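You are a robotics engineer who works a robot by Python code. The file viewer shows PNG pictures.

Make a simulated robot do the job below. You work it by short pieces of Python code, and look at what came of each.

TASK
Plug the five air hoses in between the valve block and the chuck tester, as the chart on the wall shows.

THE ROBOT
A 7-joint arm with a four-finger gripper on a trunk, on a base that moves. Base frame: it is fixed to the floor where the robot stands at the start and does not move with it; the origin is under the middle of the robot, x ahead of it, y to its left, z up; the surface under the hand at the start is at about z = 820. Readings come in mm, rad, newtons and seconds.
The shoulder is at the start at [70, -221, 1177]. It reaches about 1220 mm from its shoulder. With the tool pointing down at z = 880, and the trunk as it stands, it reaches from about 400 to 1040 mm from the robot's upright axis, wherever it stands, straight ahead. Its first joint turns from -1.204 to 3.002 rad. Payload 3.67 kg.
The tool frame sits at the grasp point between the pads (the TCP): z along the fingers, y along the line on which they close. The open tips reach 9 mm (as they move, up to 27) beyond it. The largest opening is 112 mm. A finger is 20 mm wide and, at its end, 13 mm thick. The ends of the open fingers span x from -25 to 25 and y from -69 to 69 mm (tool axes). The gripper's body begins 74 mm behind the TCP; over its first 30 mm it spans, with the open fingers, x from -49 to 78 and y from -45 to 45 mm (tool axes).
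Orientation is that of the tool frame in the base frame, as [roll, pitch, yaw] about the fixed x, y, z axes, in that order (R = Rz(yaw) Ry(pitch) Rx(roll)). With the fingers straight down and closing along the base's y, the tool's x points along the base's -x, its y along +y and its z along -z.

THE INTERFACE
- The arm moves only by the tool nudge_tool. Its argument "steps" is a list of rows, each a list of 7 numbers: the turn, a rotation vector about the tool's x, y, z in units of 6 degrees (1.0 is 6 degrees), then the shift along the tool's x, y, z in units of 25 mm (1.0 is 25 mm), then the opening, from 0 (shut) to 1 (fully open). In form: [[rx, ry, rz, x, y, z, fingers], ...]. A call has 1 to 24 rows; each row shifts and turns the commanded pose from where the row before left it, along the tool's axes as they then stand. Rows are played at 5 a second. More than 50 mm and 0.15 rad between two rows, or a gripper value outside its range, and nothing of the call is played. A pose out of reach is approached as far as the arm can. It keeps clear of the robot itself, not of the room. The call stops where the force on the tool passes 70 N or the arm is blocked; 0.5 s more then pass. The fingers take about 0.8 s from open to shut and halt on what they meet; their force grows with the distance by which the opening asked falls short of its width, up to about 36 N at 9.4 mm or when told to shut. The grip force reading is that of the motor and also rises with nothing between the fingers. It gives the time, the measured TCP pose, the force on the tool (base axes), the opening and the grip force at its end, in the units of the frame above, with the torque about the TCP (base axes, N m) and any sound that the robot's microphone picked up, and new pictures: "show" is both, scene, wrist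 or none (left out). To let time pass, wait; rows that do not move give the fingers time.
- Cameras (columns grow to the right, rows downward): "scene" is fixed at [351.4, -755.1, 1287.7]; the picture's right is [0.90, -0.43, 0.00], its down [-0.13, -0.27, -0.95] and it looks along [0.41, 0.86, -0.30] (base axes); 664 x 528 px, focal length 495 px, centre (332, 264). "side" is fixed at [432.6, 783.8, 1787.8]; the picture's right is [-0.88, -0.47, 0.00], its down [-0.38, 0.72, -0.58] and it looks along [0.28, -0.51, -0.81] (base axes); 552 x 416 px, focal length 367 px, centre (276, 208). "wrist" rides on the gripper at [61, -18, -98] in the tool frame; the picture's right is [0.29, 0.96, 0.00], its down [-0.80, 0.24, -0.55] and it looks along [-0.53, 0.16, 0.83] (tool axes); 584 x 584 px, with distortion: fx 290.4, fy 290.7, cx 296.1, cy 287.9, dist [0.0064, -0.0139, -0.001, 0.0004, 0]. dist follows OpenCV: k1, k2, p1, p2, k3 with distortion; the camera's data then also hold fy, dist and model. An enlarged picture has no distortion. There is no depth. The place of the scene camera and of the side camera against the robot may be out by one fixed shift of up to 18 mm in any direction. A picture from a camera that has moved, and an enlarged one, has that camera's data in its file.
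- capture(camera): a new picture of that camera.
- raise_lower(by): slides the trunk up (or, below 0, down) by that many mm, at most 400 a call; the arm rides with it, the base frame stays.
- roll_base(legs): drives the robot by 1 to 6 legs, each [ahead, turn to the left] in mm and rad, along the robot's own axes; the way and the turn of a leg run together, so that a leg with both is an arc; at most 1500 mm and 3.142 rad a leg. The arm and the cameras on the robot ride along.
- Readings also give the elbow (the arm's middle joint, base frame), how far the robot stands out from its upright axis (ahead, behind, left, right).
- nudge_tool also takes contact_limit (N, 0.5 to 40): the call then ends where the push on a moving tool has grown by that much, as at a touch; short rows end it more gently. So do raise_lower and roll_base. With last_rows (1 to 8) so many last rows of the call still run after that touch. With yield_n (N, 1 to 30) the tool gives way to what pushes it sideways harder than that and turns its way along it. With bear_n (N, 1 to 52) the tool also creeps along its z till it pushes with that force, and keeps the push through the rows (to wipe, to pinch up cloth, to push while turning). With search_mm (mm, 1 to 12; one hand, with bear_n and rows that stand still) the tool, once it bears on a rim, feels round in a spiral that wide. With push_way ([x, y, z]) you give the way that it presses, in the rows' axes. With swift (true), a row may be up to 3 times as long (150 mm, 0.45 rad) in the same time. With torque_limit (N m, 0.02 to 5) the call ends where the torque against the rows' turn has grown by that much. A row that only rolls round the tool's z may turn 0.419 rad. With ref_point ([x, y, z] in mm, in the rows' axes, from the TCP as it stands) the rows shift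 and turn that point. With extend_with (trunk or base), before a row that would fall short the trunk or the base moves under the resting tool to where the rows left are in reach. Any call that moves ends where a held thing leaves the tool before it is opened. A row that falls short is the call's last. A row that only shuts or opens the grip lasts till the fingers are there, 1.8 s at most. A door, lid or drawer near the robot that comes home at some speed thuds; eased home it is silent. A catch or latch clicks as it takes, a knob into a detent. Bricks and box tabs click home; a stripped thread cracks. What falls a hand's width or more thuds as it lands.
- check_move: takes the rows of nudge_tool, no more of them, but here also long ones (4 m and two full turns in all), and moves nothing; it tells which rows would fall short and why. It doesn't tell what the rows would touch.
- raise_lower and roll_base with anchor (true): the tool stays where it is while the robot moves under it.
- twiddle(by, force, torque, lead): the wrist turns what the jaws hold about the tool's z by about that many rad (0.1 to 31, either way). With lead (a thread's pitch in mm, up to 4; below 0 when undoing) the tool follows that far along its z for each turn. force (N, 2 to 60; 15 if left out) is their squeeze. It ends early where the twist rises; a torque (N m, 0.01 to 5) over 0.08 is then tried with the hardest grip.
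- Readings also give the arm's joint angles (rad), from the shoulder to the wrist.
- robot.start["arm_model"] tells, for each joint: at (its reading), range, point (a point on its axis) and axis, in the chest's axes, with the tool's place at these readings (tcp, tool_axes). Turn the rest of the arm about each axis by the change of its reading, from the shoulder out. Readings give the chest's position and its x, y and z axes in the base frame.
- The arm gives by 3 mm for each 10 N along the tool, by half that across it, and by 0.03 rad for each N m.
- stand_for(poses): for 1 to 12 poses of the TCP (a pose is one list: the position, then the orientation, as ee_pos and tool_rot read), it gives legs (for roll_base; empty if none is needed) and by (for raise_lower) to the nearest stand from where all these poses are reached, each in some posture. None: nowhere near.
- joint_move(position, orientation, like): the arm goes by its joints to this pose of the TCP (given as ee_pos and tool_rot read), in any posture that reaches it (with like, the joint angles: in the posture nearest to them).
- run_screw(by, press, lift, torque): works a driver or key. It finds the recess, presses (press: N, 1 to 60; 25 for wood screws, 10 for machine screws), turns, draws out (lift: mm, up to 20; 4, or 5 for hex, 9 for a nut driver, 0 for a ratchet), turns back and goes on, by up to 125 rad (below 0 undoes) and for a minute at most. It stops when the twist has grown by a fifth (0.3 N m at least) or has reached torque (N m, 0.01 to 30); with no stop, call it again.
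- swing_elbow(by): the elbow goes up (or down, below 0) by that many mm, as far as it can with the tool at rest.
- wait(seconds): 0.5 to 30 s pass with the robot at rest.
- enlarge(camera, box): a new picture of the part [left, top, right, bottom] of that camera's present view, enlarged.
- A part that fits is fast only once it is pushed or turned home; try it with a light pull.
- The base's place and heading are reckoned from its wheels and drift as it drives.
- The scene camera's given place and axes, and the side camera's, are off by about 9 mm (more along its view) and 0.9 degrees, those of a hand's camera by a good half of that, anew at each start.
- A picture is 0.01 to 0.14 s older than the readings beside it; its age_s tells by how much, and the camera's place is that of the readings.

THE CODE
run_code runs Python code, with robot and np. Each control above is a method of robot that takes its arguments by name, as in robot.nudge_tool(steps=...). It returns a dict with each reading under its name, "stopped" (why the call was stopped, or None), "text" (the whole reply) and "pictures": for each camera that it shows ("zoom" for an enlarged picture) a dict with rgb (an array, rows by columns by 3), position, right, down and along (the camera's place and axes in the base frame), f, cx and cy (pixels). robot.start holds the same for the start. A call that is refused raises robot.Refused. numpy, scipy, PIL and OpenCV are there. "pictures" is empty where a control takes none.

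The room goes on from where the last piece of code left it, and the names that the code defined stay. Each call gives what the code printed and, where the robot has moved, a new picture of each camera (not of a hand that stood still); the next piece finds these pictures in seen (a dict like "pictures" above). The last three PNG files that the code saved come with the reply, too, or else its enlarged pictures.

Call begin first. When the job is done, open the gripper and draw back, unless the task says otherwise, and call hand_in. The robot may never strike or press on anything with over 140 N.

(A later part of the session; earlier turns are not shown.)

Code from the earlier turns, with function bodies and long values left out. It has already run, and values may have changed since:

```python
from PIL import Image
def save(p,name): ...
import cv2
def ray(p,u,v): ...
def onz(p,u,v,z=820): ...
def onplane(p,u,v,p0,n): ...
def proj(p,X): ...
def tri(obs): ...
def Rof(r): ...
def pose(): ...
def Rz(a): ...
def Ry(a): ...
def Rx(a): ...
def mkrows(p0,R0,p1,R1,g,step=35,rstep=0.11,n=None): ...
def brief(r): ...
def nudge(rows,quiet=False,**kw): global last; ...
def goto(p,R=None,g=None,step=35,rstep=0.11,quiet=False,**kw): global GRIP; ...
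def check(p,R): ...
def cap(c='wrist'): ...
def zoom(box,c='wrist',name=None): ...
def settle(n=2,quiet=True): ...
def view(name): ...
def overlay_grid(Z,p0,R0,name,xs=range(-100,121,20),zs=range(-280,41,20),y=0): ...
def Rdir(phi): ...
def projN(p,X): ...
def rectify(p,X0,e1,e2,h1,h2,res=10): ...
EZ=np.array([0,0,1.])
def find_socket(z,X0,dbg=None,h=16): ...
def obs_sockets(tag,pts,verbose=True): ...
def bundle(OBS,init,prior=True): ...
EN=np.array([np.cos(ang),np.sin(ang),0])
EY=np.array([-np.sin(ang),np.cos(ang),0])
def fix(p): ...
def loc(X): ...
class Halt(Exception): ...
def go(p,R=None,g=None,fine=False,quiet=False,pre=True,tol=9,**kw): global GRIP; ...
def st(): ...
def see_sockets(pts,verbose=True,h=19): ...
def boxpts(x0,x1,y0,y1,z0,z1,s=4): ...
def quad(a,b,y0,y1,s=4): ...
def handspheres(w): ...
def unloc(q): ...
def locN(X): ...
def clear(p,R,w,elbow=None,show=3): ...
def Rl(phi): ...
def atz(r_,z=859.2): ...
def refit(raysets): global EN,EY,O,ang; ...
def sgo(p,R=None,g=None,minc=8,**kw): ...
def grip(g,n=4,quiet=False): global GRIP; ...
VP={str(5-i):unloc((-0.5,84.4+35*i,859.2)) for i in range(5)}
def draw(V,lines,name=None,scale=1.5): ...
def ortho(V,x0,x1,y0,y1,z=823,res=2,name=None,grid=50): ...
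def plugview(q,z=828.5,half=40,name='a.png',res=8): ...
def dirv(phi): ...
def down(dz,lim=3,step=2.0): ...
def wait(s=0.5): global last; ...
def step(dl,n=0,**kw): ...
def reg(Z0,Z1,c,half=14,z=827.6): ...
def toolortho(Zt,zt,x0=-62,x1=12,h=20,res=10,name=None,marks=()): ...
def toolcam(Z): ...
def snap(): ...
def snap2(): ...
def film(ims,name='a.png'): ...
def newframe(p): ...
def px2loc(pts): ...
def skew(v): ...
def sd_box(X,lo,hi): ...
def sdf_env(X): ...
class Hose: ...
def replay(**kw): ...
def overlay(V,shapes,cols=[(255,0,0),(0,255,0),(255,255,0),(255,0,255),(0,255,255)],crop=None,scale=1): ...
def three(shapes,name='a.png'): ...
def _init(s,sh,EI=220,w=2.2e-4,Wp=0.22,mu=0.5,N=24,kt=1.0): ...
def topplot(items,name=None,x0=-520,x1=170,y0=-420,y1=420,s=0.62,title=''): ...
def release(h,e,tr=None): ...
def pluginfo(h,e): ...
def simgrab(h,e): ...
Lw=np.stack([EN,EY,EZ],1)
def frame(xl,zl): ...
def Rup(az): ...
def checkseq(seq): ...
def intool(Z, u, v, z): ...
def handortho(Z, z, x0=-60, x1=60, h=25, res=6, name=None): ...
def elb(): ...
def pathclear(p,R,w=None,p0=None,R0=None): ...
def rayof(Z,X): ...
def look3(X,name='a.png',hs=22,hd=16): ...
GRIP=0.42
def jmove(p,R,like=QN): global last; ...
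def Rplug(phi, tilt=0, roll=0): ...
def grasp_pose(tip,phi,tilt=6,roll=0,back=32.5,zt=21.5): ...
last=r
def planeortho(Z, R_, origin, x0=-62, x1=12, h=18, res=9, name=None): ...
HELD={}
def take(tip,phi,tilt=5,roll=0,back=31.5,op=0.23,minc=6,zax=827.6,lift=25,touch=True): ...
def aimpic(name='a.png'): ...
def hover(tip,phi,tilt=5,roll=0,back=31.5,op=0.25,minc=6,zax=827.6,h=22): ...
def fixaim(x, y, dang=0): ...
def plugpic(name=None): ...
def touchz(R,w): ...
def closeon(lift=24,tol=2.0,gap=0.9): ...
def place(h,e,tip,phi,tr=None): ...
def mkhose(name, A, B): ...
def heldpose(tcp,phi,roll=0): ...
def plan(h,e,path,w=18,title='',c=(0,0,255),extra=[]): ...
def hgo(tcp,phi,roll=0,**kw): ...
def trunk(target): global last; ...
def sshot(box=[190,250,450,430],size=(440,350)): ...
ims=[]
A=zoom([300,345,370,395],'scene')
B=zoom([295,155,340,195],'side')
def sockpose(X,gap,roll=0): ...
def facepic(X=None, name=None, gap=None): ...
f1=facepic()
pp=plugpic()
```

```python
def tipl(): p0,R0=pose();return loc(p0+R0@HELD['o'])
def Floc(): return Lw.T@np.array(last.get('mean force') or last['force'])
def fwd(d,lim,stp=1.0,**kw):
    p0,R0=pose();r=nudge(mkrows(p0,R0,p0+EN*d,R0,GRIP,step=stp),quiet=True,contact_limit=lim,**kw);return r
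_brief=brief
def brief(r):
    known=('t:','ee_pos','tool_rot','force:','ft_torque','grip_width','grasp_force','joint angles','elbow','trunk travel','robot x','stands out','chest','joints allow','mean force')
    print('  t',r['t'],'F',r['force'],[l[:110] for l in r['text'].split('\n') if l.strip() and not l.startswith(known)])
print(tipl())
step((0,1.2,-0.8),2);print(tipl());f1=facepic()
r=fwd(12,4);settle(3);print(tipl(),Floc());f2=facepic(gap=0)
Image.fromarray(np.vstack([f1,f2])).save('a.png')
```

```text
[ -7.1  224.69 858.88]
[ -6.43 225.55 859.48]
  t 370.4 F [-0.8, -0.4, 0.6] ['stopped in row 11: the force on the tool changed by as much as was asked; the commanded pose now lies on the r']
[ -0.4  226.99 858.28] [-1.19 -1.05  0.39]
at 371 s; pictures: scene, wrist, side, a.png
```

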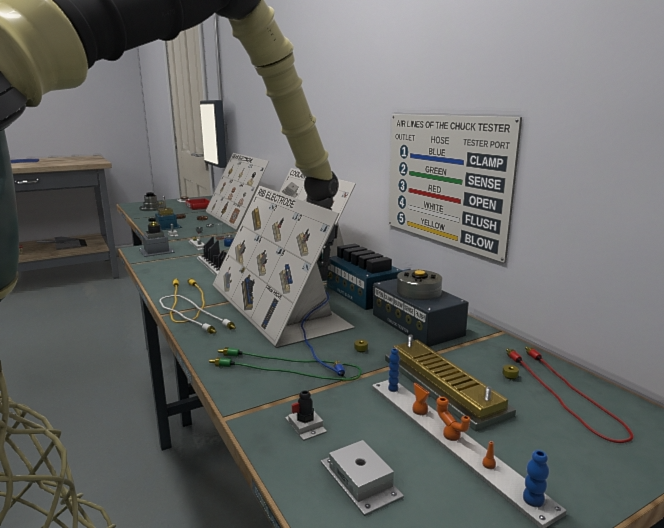

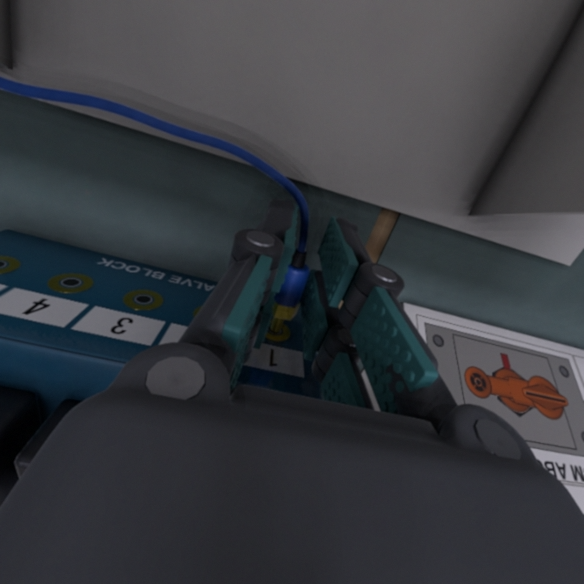

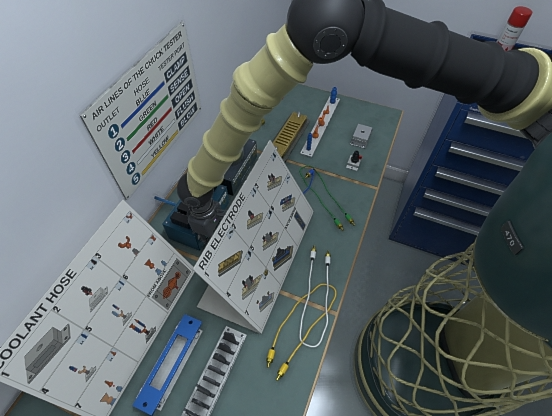

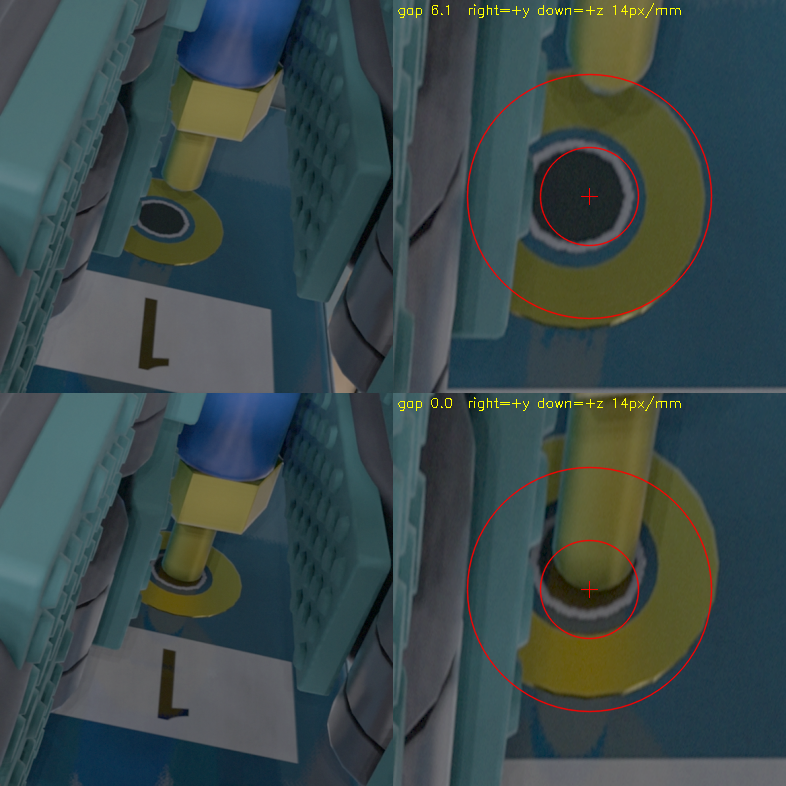

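```python
def msgs(r):
    known=('t:','ee_pos','tool_rot','force:','ft_torque','grip_width','grasp_force','joint angles','elbow','trunk travel','robot x','stands out','chest','joints allow','mean force')
    return [l[:140] for l in r['text'].split('\n') if l.strip() and not l.startswith(known)]
def pushin(n=12,d=1.5,fmax=20):
    for k in range(n):
        F=Floc()
        if F[0]<-fmax: break
        c=np.clip(F[1:]*0.12,-0.6,0.6)
        r=step((d,c[0],c[1]),3);print(tipl(),Floc(),last['grip_width'],msgs(r))
pushin(12,1.5,16)
f2=facepic(gap=-13);pp=plugpic()
Image.fromarray(np.hstack([f2,cv2.resize(pp,(161,393),interpolation=cv2.INTER_AREA)])).save('a.png')
```

```text
[ -0.11 226.56 858.24] [-3.14 -0.06  1.1 ] 17.5 []
[  3.84 226.5  859.23] [-1.77 -0.61  0.83] 17.5 []
[  4.09 227.66 858.85] [-3.98 -0.94  0.82] 17.5 []
[  6.31 226.4  861.65] [-3.1  -1.66  1.06] 17.5 []
[  8.77 226.63 859.78] [-4.29 -0.54 -0.63] 17.5 []
[  7.82 226.71 859.17] [-6.69  0.53  1.66] 17.5 []
[  9.24 225.92 859.73] [-7.52  1.57 -0.34] 17.5 []
[  9.24 227.22 859.53] [-11.26   0.69   1.84] 17.5 []
[  9.54 227.34 859.56] [-12.01   0.75   0.16] 17.5 []
[ 11.65 225.69 859.8 ] [-9.96  0.6  -0.13] 17.5 []
[ 13.01 226.39 860.  ] [-10.08   0.57  -0.41] 17.5 ['heard: snap']
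[ 14.44 226.51 859.67] [-12.6   -0.87   1.97] 17.5 []
at 382 s; pictures: scene, wrist, side, a.png
```

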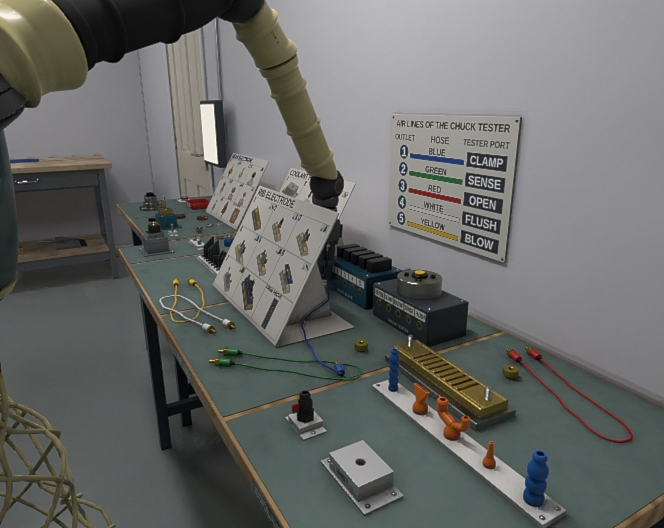

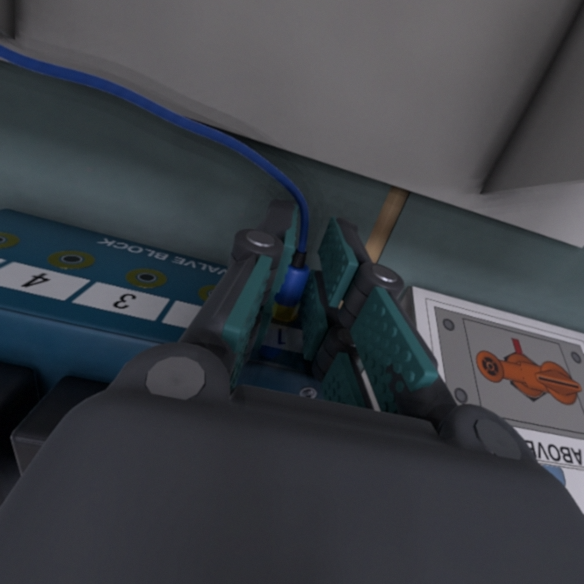

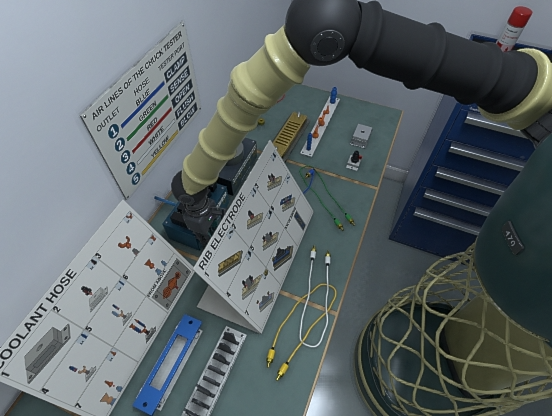

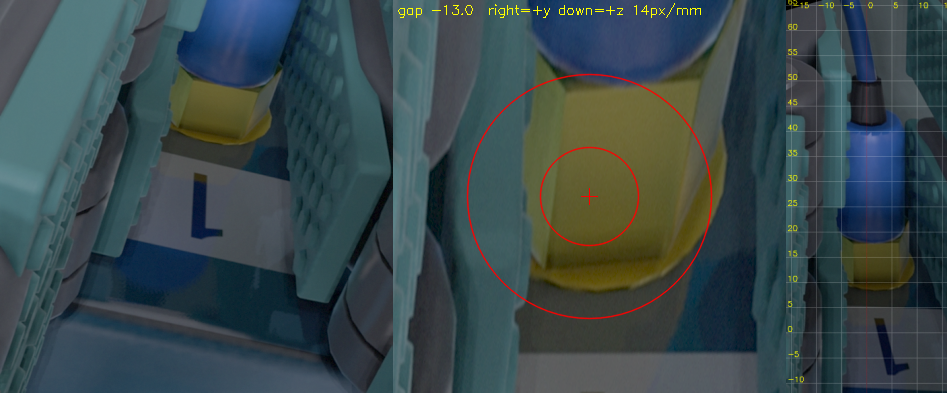

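```python
def pulltest(f=5):
    for k in range(14):
        F=Floc()
        if F[0]>f: break
        c=np.clip(F[1:]*0.12,-0.6,0.6)
        r=step((-(1.5 if F[0]<-4 else 0.7),c[0],c[1]),3)
    print('pull',tipl(),Floc(),msgs(r));ok=Floc()[0]>f;x=tipl()[0]
    if not ok: raise Halt('no hold')
    for k in range(8):
        F=Floc()
        if np.abs(F).max()<1.6: break
        step(np.clip(F*0.13,-0.8,0.8),3)
    print('relaxed',tipl(),Floc())
pushin(4,1.0,17)
pulltest(5)
grip(0.225,5)
f2=facepic(gap=-14);Image.fromarray(f2).save('a.png')
```

```text
[ 14.4  226.59 859.58] [-14.83  -1.79   2.2 ] 17.5 []
[ 14.39 226.51 859.61] [-16.3   -0.82   0.46] 17.5 []
[ 14.35 226.61 859.5 ] [-20.82   1.05   0.34] 17.5 []
pull [ 14.69 226.25 859.78] [6.41 0.05 1.3 ] []
relaxed [ 14.59 226.12 859.72] [0.42 0.34 1.22]
pos [859.5 362.6 883.4] loc [-28.84 224.86 883.4 ] xdir -176.1 z [-0.08 -0.01 -1.  ] F [0.01, 0.02, 0.11] w 25.2 gf 0.0 q [ 2.   -0.   -0.04  1.47  0.13 -0.6   0.35]
at 402 s; pictures: scene, wrist, side, a.png
```

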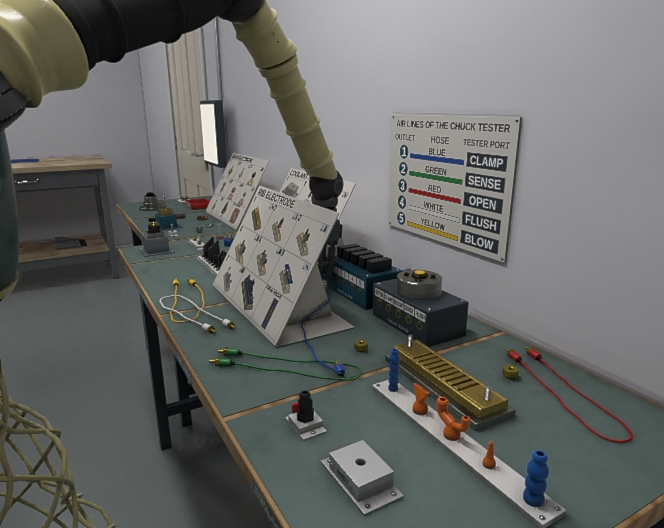

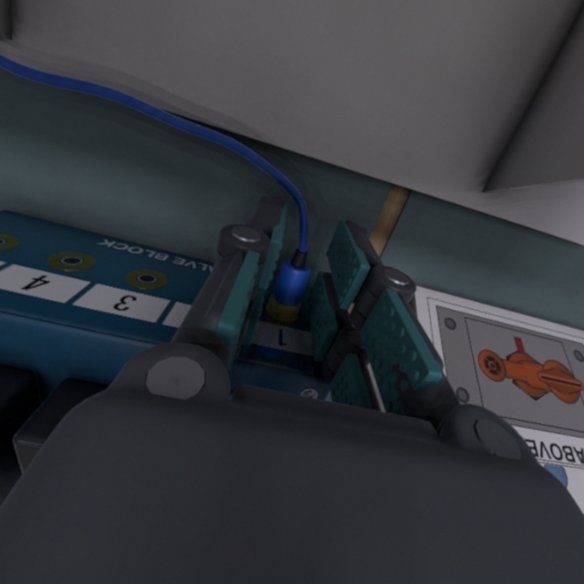

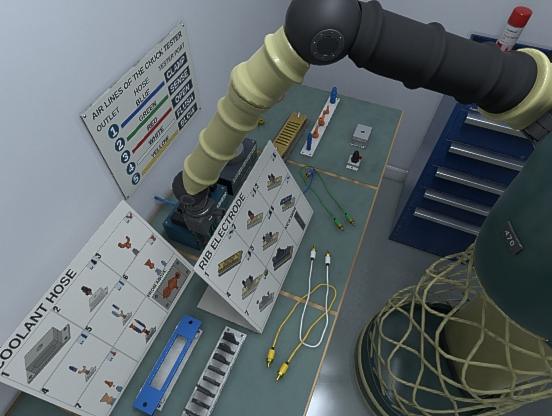

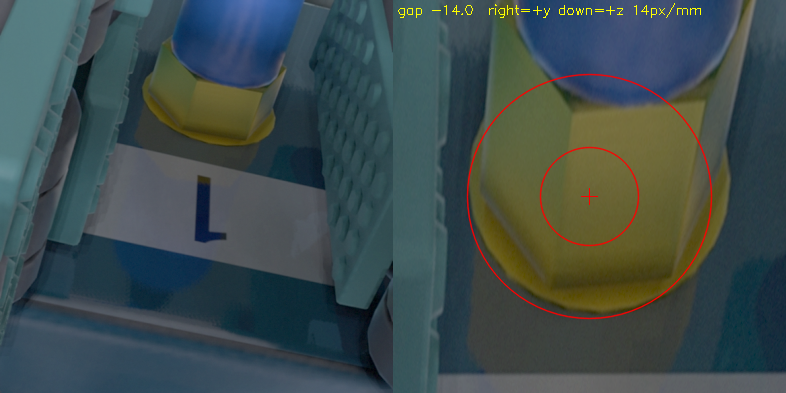

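```python
def leave_gap():
    y=loc(pose()[0])[1]
    step((-3,0,14),0);step((-8,0,12),1)
    sgo(unloc((-52,max(y-5,170),915)),Rplug(45,5),quiet=True,step=20)
    sgo(unloc((-50,max(y-15,160),965)),Rplug(72,5),quiet=True,step=20)
    sgo(unloc((-48,-20,975)),Rplug(75,5),quiet=True,step=25)
    sgo(unloc((-65,-110,990)),Rplug(70,3),quiet=True,step=25)
leave_gap()
trunk(190)
sgo(unloc((-190,-165,960)),Rplug(80,0),g=0.8)
V=fix(cap());ortho(V,-400,0,-300,100,res=1.6,name='b.png')
Z=plugview((-200,-160),z=827.6,half=50,res=6)
```

```text
pos [728.6 -37.8 960.1] loc [-190.1 -164.3  960.1] xdir -95.8 z [-0.01  0.   -1.  ] F [-0.12, 0.0, 0.02] w 89.7 gf 0.0 q [ 2.76  0.52 -0.42  2.21 -0.68 -0.45 -0.91]
    path clearance (52.3, 'body', 'board', 0.17) now [(85.0, 'fingers', 'rack')]
at 418 s; pictures: scene, wrist, side, b.png, a.png
```

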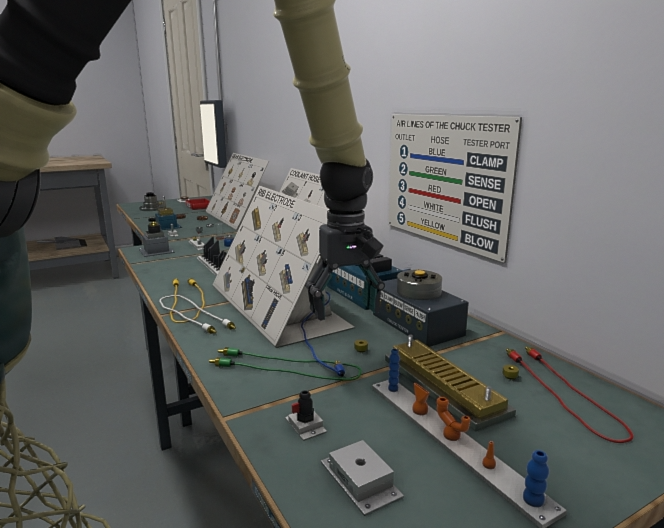

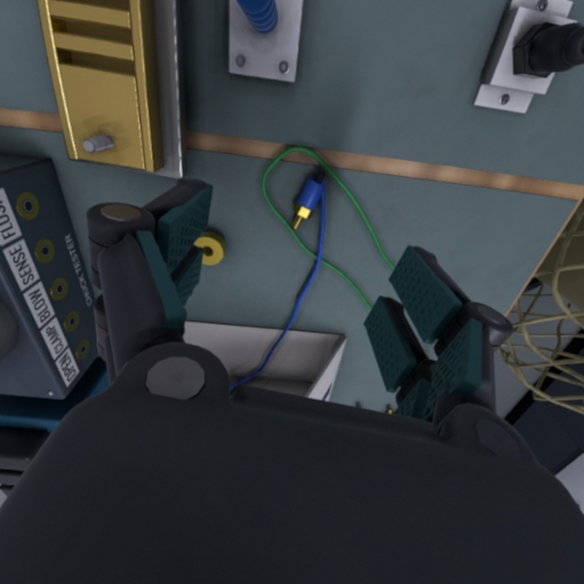

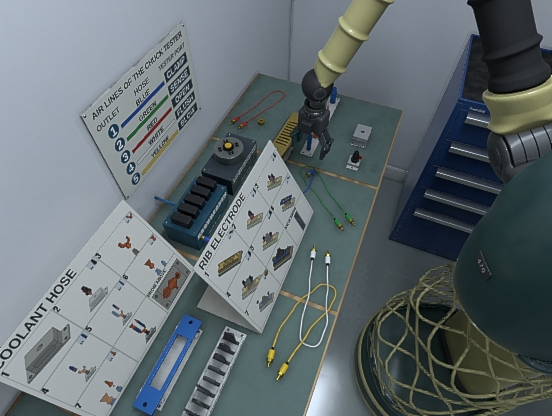

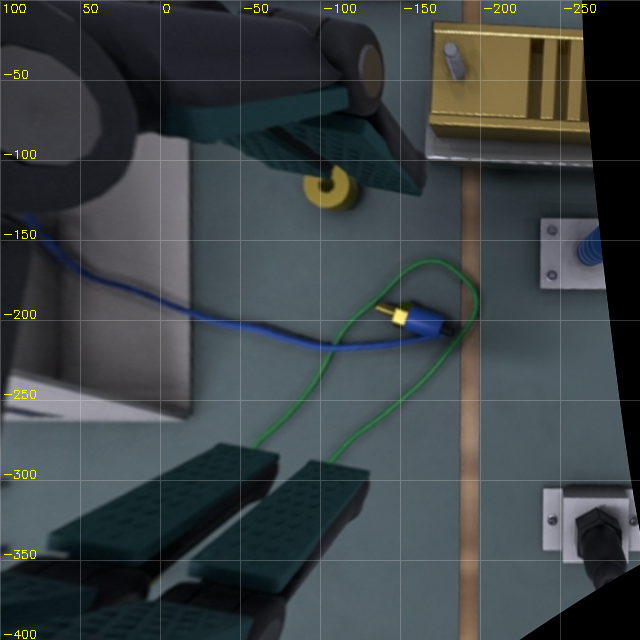

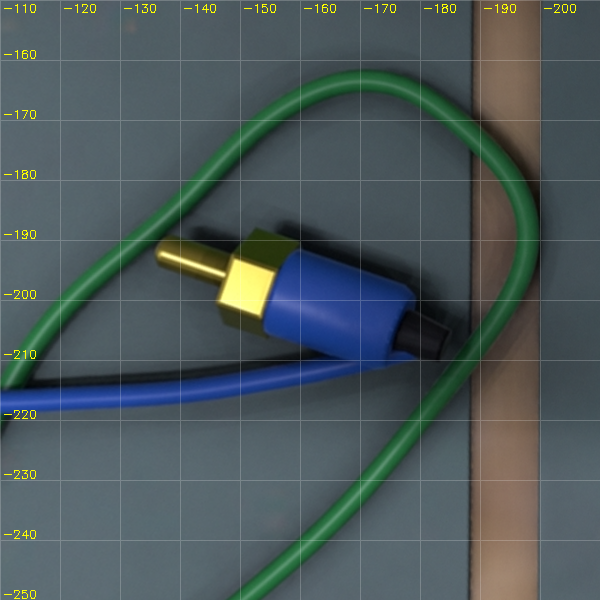

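```python
tip=np.array([-192.2,-136.5,827.6]);phi=72.5
R=Rplug(phi,0);q=tip+13.5*dirv(phi);q[2]=868
grip(0.125,4,quiet=True)
sgo(unloc(q),R,step=15)
i0=handortho(zoom([230,110,400,330]),827.6,-10,70,25,7,'a.png');
```

```text
pos [728.2  -0.4 866.1] loc [-187.63 -126.98  866.1 ] xdir -102.8 z [ 0.  0. -1.] F [-0.76, 0.14, 0.21] w 13.8 gf 0.0 q [ 2.49  0.46 -0.34  2.19 -0.62 -0.23 -0.74]
    path clearance (32.4, 'fingers', 'nut', 1.0) now [(31.5, 'fingers', 'nut')]
at 422 s; pictures: scene, wrist, side, a.png
```

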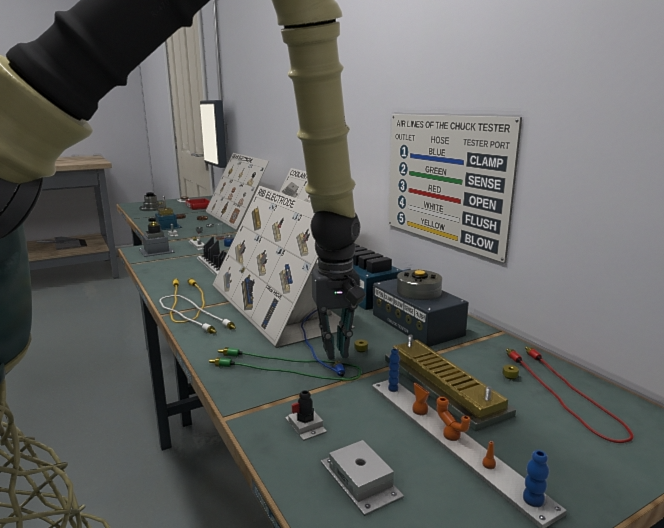

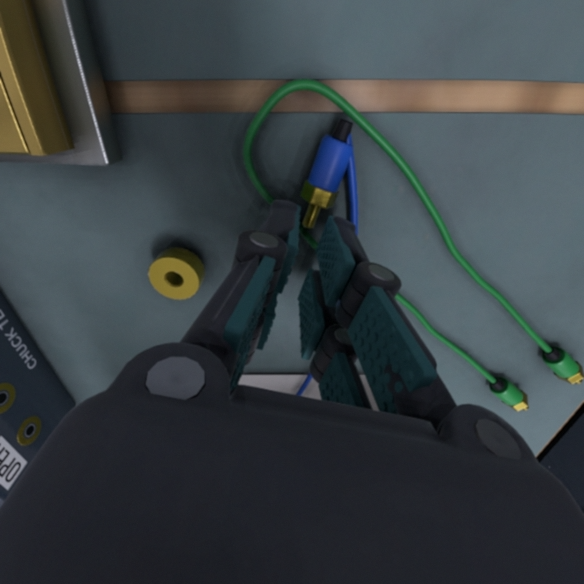

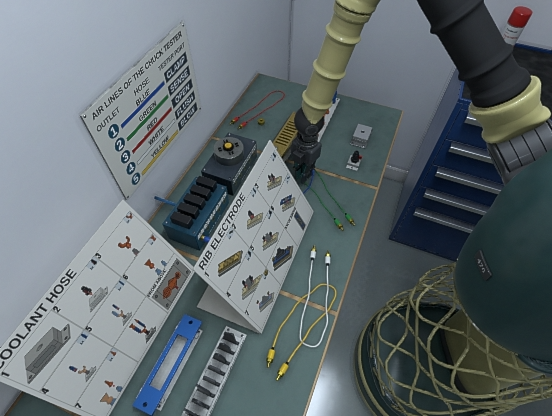

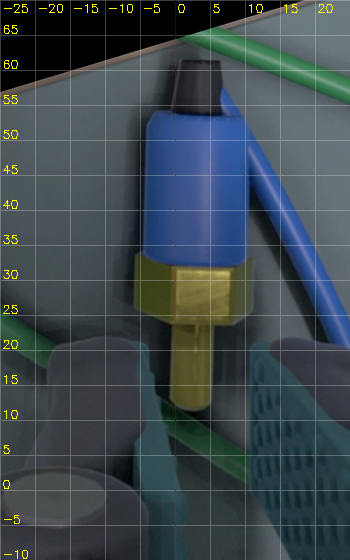

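```python
def tstep(d,n=2):
    return nudge([[0,0,0,d[0]/25,d[1]/25,d[2]/25,GRIP]]+[[0,0,0,0,0,0,GRIP]]*n,quiet=True)
tstep((-1.5,1.1,8));st()
down(10,lim=3.5);print(pose()[0],last['force'])
z=pose()[0][2];step((0,0,max(0.8,852.6-z)),2)
grip(0.0,6)
step((0,0,6),0);step((0,0,8),3);st()
save(zoom([230,110,400,280]),'a.png')
```

```text
pos [728.3   4.3 858.8] loc [-187.17 -122.3   858.8 ] xdir -102.8 z [ 0. -0. -1.] F [-0.11, 0.35, -0.35] w 13.8 gf 0.1 q [ 2.47  0.45 -0.33  2.18 -0.62 -0.21 -0.74]
  t 424.1 F [1.4, 0.2, 1.6] ['stopped in row 5: the force on the tool changed by as much as was asked; the commanded pose now lies on the ro']
[728.7   2.7 850.6] [1.4, 0.2, 1.6]
pos [727.3   3.3 853.3] loc [-188.24 -123.22  853.3 ] xdir -102.8 z [ 0. -0. -1.] F [-0.43, 1.62, 4.13] w 0.0 gf 29.3 q [ 2.45  0.45 -0.33  2.18 -0.62 -0.2  -0.74]
pos [728.9   3.1 867. ] loc [-186.66 -123.55  867.  ] xdir -102.8 z [ 0. -0. -1.] F [0.09, -0.27, 0.56] w 0.0 gf 29.6 q [ 2.49  0.46 -0.33  2.18 -0.62 -0.23 -0.74]
at 428 s; pictures: scene, wrist, side, a.png
```

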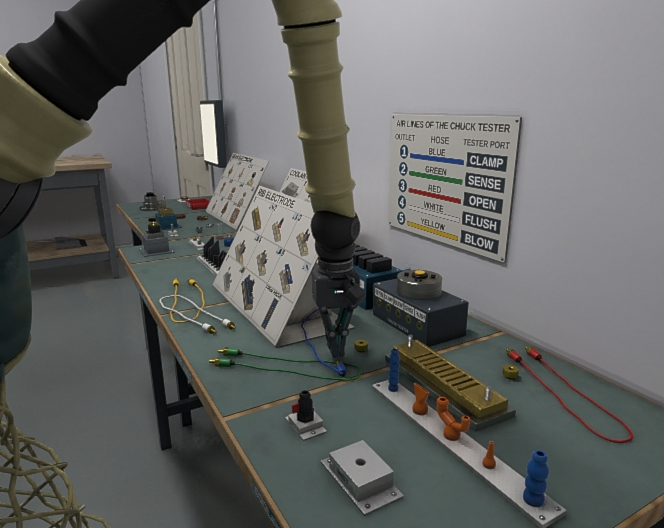

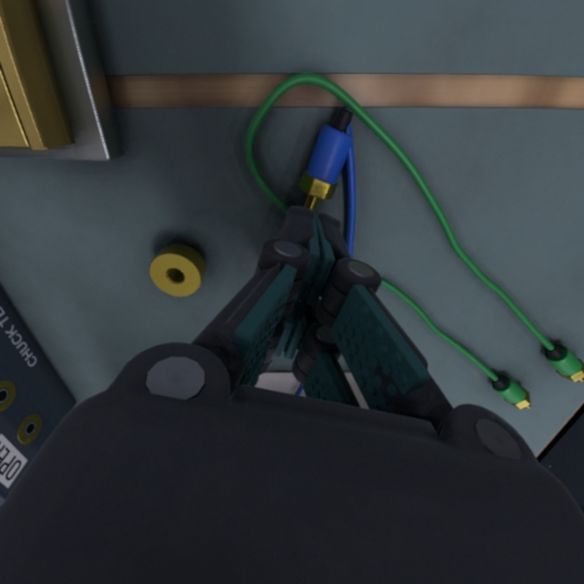

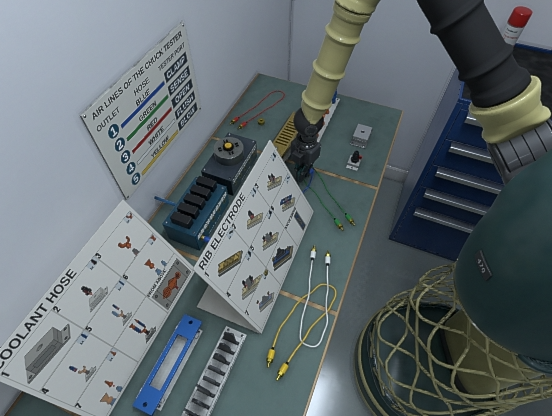

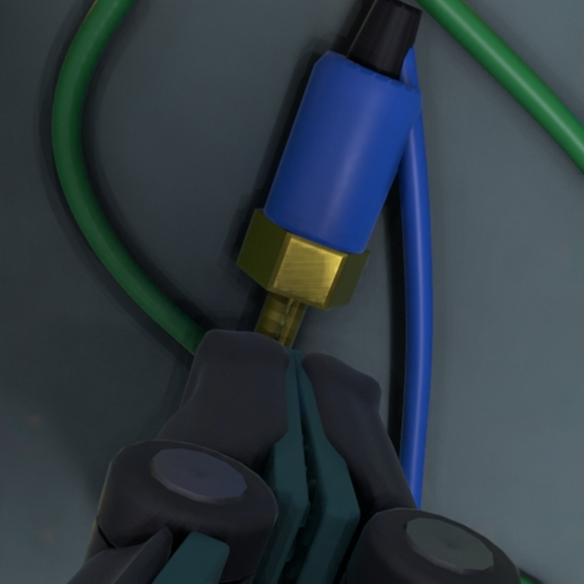

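```python
grip(0.125,5,quiet=True)
i0=handortho(zoom([230,110,400,330]),827.6,-10,70,25,6)
step((0,0,-8),2)
down(12,lim=3.5);print(pose()[0],last['force'])
grip(0.0,6)
step((0,0,5),2);st()
if last['grip_width']>2: step((0,0,7),3);st()
Image.fromarray(np.hstack([i0,cv2.resize(zoom([230,110,400,280])['rgb'],(480,480))])).save('a.png')
```

```text
t 432.1 F [2.2, 0.1, 2.2] ['stopped in row 6: the force on the tool changed by as much as was asked; the commanded pose now lies on the ro']
[726.8   4.3 850.3] [2.2, 0.1, 2.2]
pos [727.5   3.7 850.7] loc [-188.01 -122.84  850.7 ] xdir -102.8 z [ 0. -0. -1.] F [-0.07, -0.3, 0.56] w 5.8 gf 34.5 q [ 2.44  0.45 -0.33  2.18 -0.62 -0.19 -0.73]
pos [727.8   3.8 854.3] loc [-187.71 -122.76  854.3 ] xdir -102.8 z [ 0. -0. -1.] F [-0.41, -0.23, 0.15] w 5.8 gf 34.7 q [ 2.46  0.45 -0.33  2.18 -0.62 -0.2  -0.74]
pos [727.1   3.7 863.3] loc [-188.41 -122.81  863.3 ] xdir -102.8 z [ 0. -0. -1.] F [0.15, -0.24, 0.12] w 5.8 gf 34.5 q [ 2.48  0.45 -0.33  2.18 -0.62 -0.22 -0.74]
at 435 s; pictures: scene, wrist, side, a.png
```

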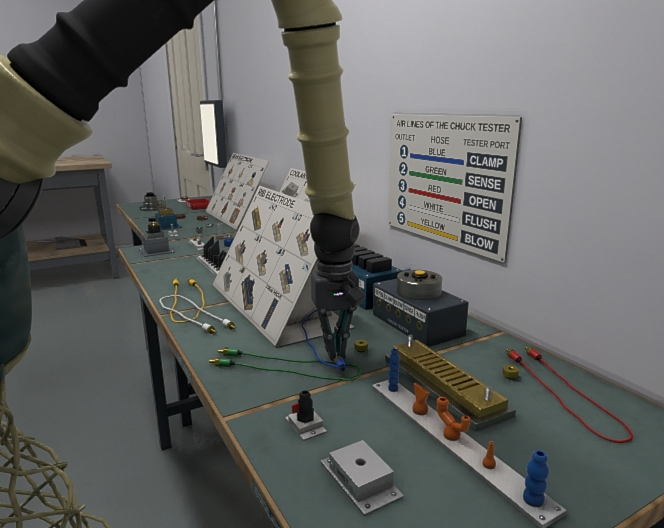

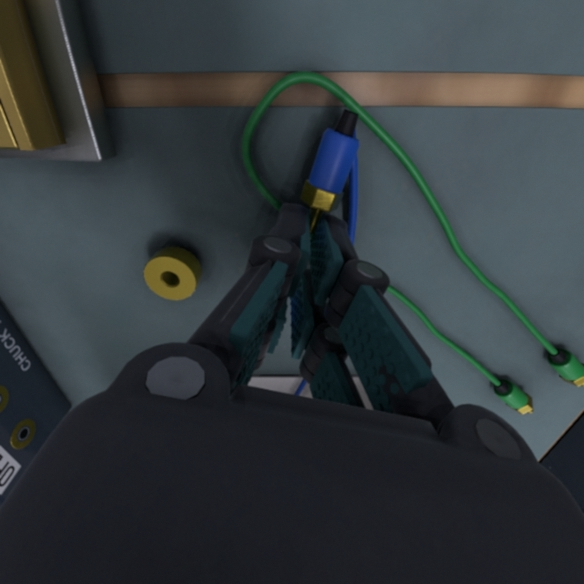

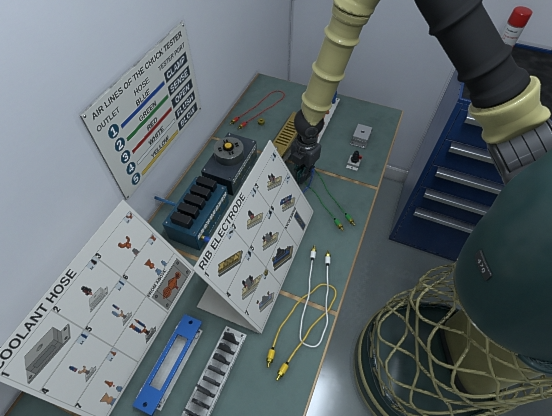

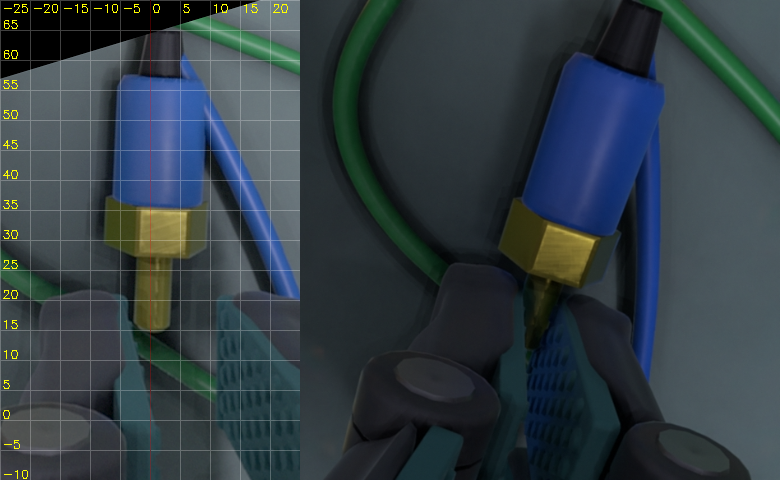

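```python
def pinpose(boot,phi,z): q=np.r_[np.array(boot)+65*dirv(phi)[:2],z];return unloc(q),Rplug(phi,0)
step((0,0,10),1)
for boot,phi in[((-207,-170),40),((-203,-145),0),((-195,-112),-35),((-186,-86),-60)]:
    sgo(*pinpose(boot,phi,878),step=8,rstep=0.06,quiet=True,minc=5)
st();elb()
step((0,0,-16),2)
down(14,lim=3);print(pose()[0],last['force'])
grip(0.16,5,quiet=True)
step((0,0,10),0);step((0,0,14),1)
hover((-161,-129),-60,tilt=5,roll=0,back=31.5,op=0.25);
```

```text
pos [761.6 -14.2 878.5] loc [-155.39 -143.31  878.5 ] xdir 124.3 z [-0. -0. -1.] F [0.76, -0.38, 0.14] w 5.8 gf 34.0 q [ 2.4   0.26 -0.47  2.11  0.47 -0.3   0.53]
elbow [-314.87  -71.85 1553.  ] [(25.5, 'fingers', 'nut'), (42.7, 'fingers', 'elec')] trunk [-652.0, 188.0]
  t 450.8 F [0.6, 0.2, 0.7] ['stopped in row 7: the force on the tool changed by as much as was asked; the commanded pose now lies on the ro']
[763.2 -14.5 850.1] [0.6, 0.2, 0.7]
pos [730.3  36.4 871.4] loc [-182.71  -90.45  871.4 ] xdir 124.3 z [-0.05  0.06 -1.  ] F [0.1, -0.4, 0.68] w 28.2 gf 0.4 q [ 2.41  0.26 -0.39  2.15  0.51 -0.3   0.56]
    path clearance (14.3, 'fingers', 'nut', 0.6) now [(21.3, 'fingers', 'nut')]
at grasp (17.8, 'fingers', 'nut', 1.0)
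at 457 s; pictures: scene, wrist, side, a.png
```

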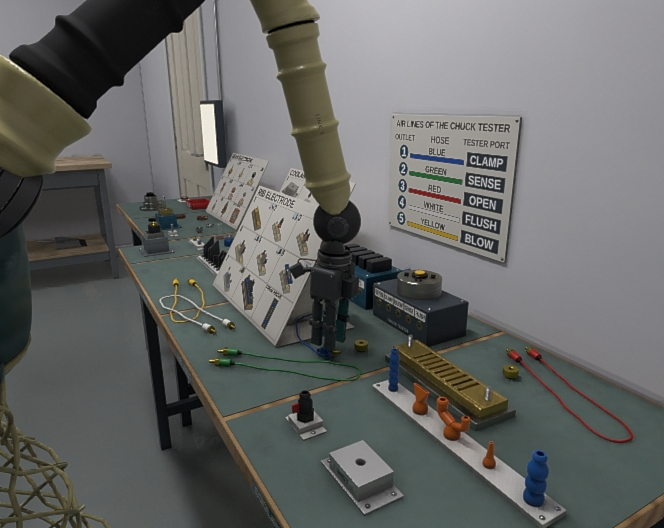

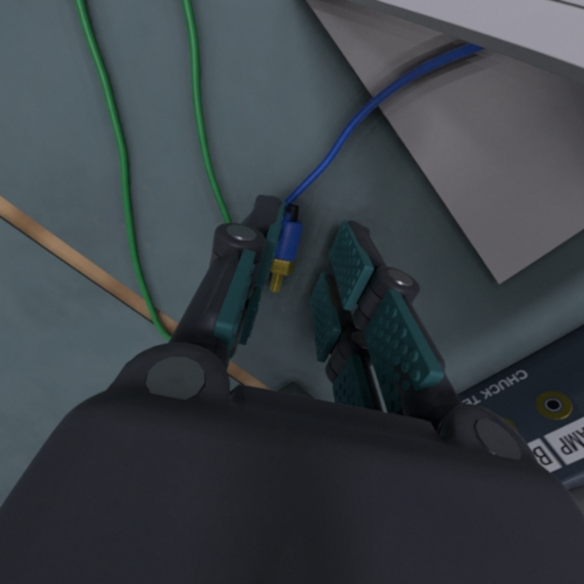

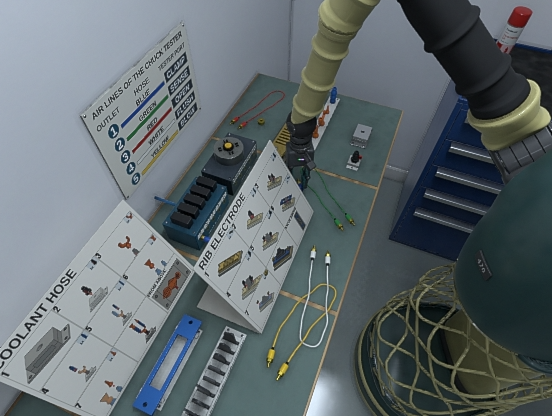

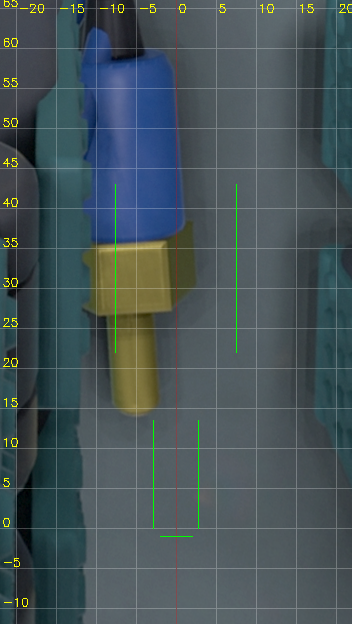

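```python
fixaim(15.2,-5.3,-3.8);st();elb()
p0,R0=pose();print(pathclear(p0-EZ*22,R0))
Image.fromarray(np.hstack([aimpic(None),cv2.resize(zoom([240,180,360,300])['rgb'],(624,624))])).save('a.png')
```

```text
pos [715.3  44.3 871.1] loc [-197.06  -81.42  871.1 ] xdir 128.2 z [-0.05  0.07 -1.  ] F [-0.45, -0.29, 0.23] w 28.2 gf 0.4 q [ 2.42  0.27 -0.37  2.18  0.48 -0.27  0.52]
elbow [-316.54  -75.23 1554.6 ] [(25.5, 'body', 'board'), (32.6, 'fingers', 'board')] trunk [-652.0, 188.0]
(26.4, 'body', 'board', 0.5)
at 458 s; pictures: scene, wrist, side, a.png
```

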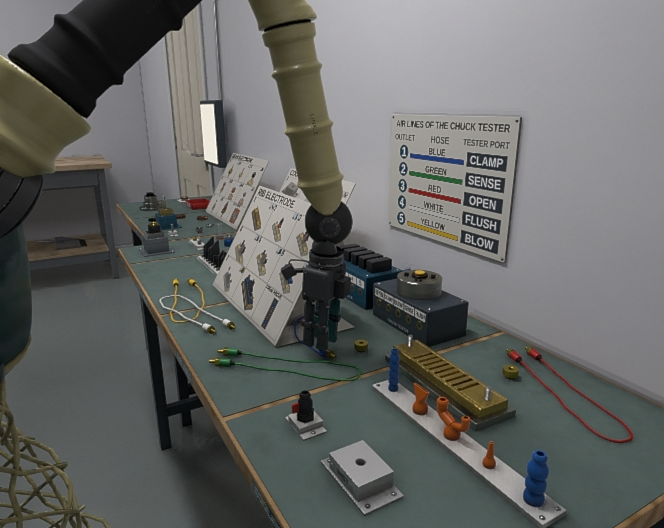

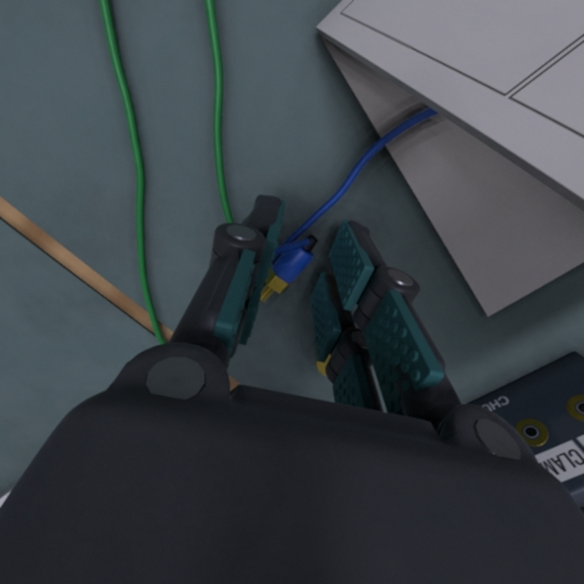

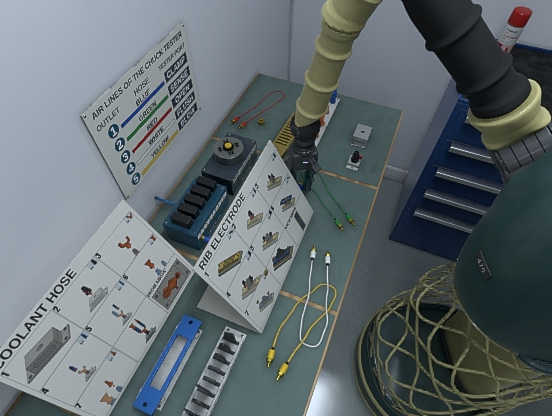

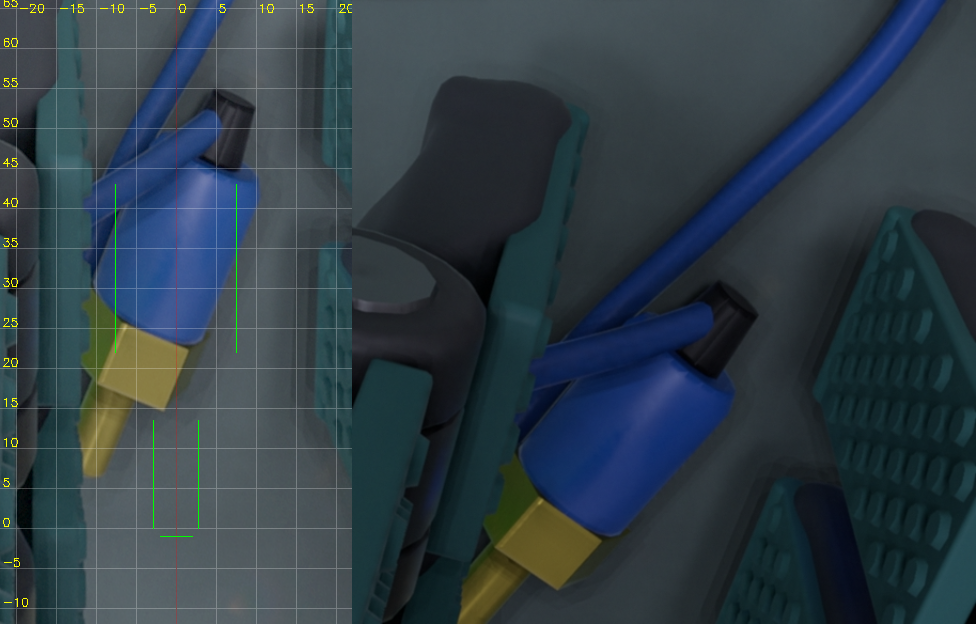

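```python
A=zoom([295,325,350,370],'scene')
step((0,0,15),1);grip(0.7,4,quiet=True);step((0,0,25),2);st()
B=zoom([295,325,350,370],'scene')
Image.fromarray(np.hstack([A['rgb'],B['rgb']])).save('b.png')
Z=plugview((-195,-85),z=827.6,half=45,res=7)
```

```text
pos [716.5  45.9 909.4] loc [-195.74  -79.92  909.4 ] xdir 128.2 z [-0.05  0.07 -1.  ] F [-0.28, -0.04, 0.12] w 78.6 gf 0.0 q [ 2.48  0.22 -0.4   2.19  0.47 -0.34  0.54]
at 461 s; pictures: scene, wrist, side, b.png, a.png
```

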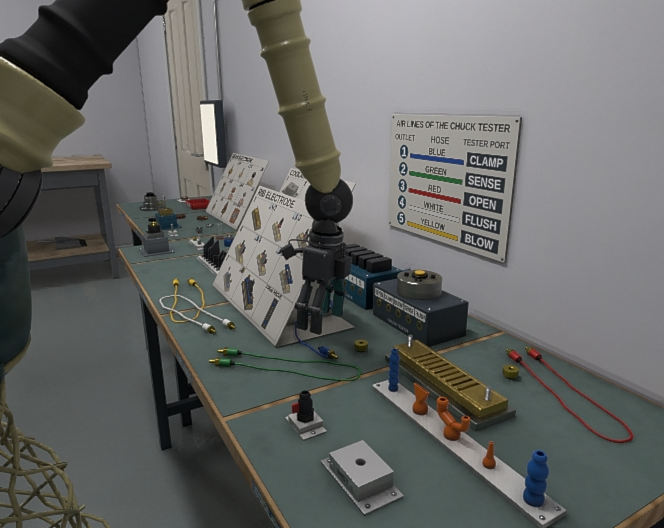

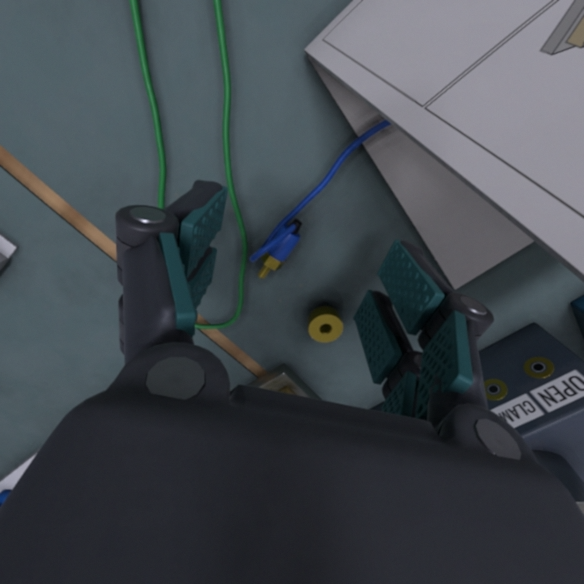

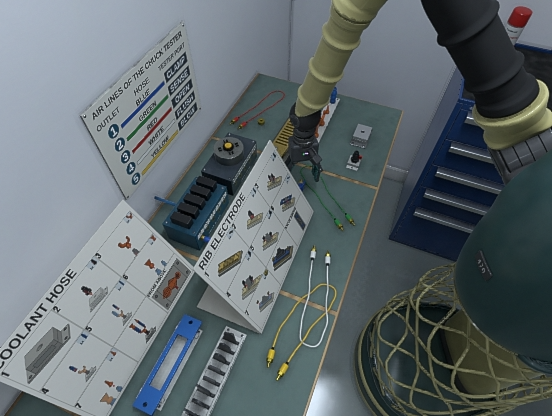

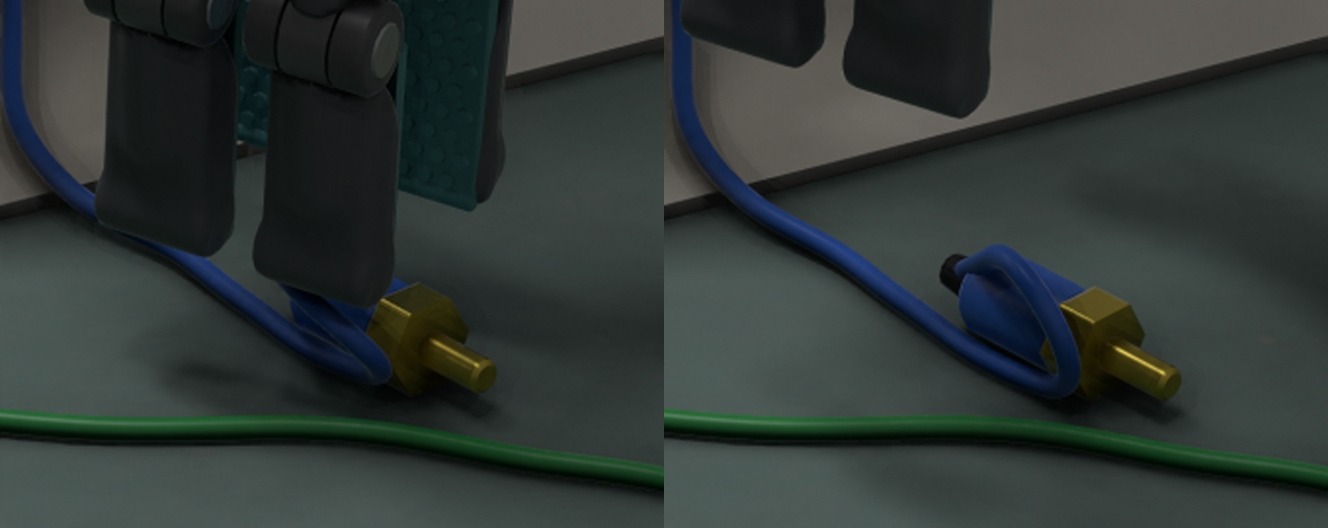

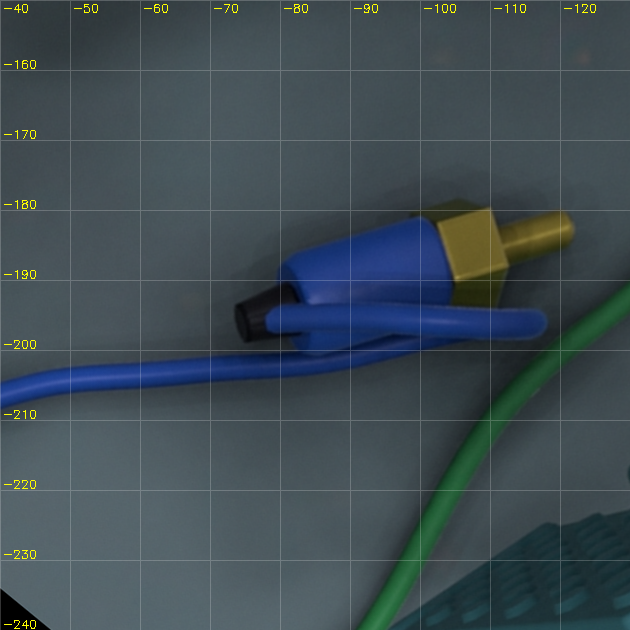

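```python
tip=np.array([-182.6,-121.3,827.6]);phi=-74.7
q=tip+14.5*dirv(phi);q[2]=872
sgo(unloc((q[0],q[1],900)),Rplug(phi,0),g=0.125,quiet=True)
sgo(unloc(q),Rplug(phi,0),step=15)
i0=handortho(zoom([230,110,400,330]),827.6,-10,70,25,7,'a.png');
```

```text
pos [734.7  -7.4 870.5] loc [-181.69 -134.46  870.5 ] xdir 109.4 z [ 0. -0. -1.] F [-0.39, 0.46, 0.33] w 13.6 gf 0.0 q [ 2.4   0.24 -0.46  2.17  0.6  -0.25  0.68]
    path clearance (33.1, 'fingers', 'nut', 1.0) now [(35.3, 'fingers', 'nut')]
at 465 s; pictures: scene, wrist, side, a.png
```

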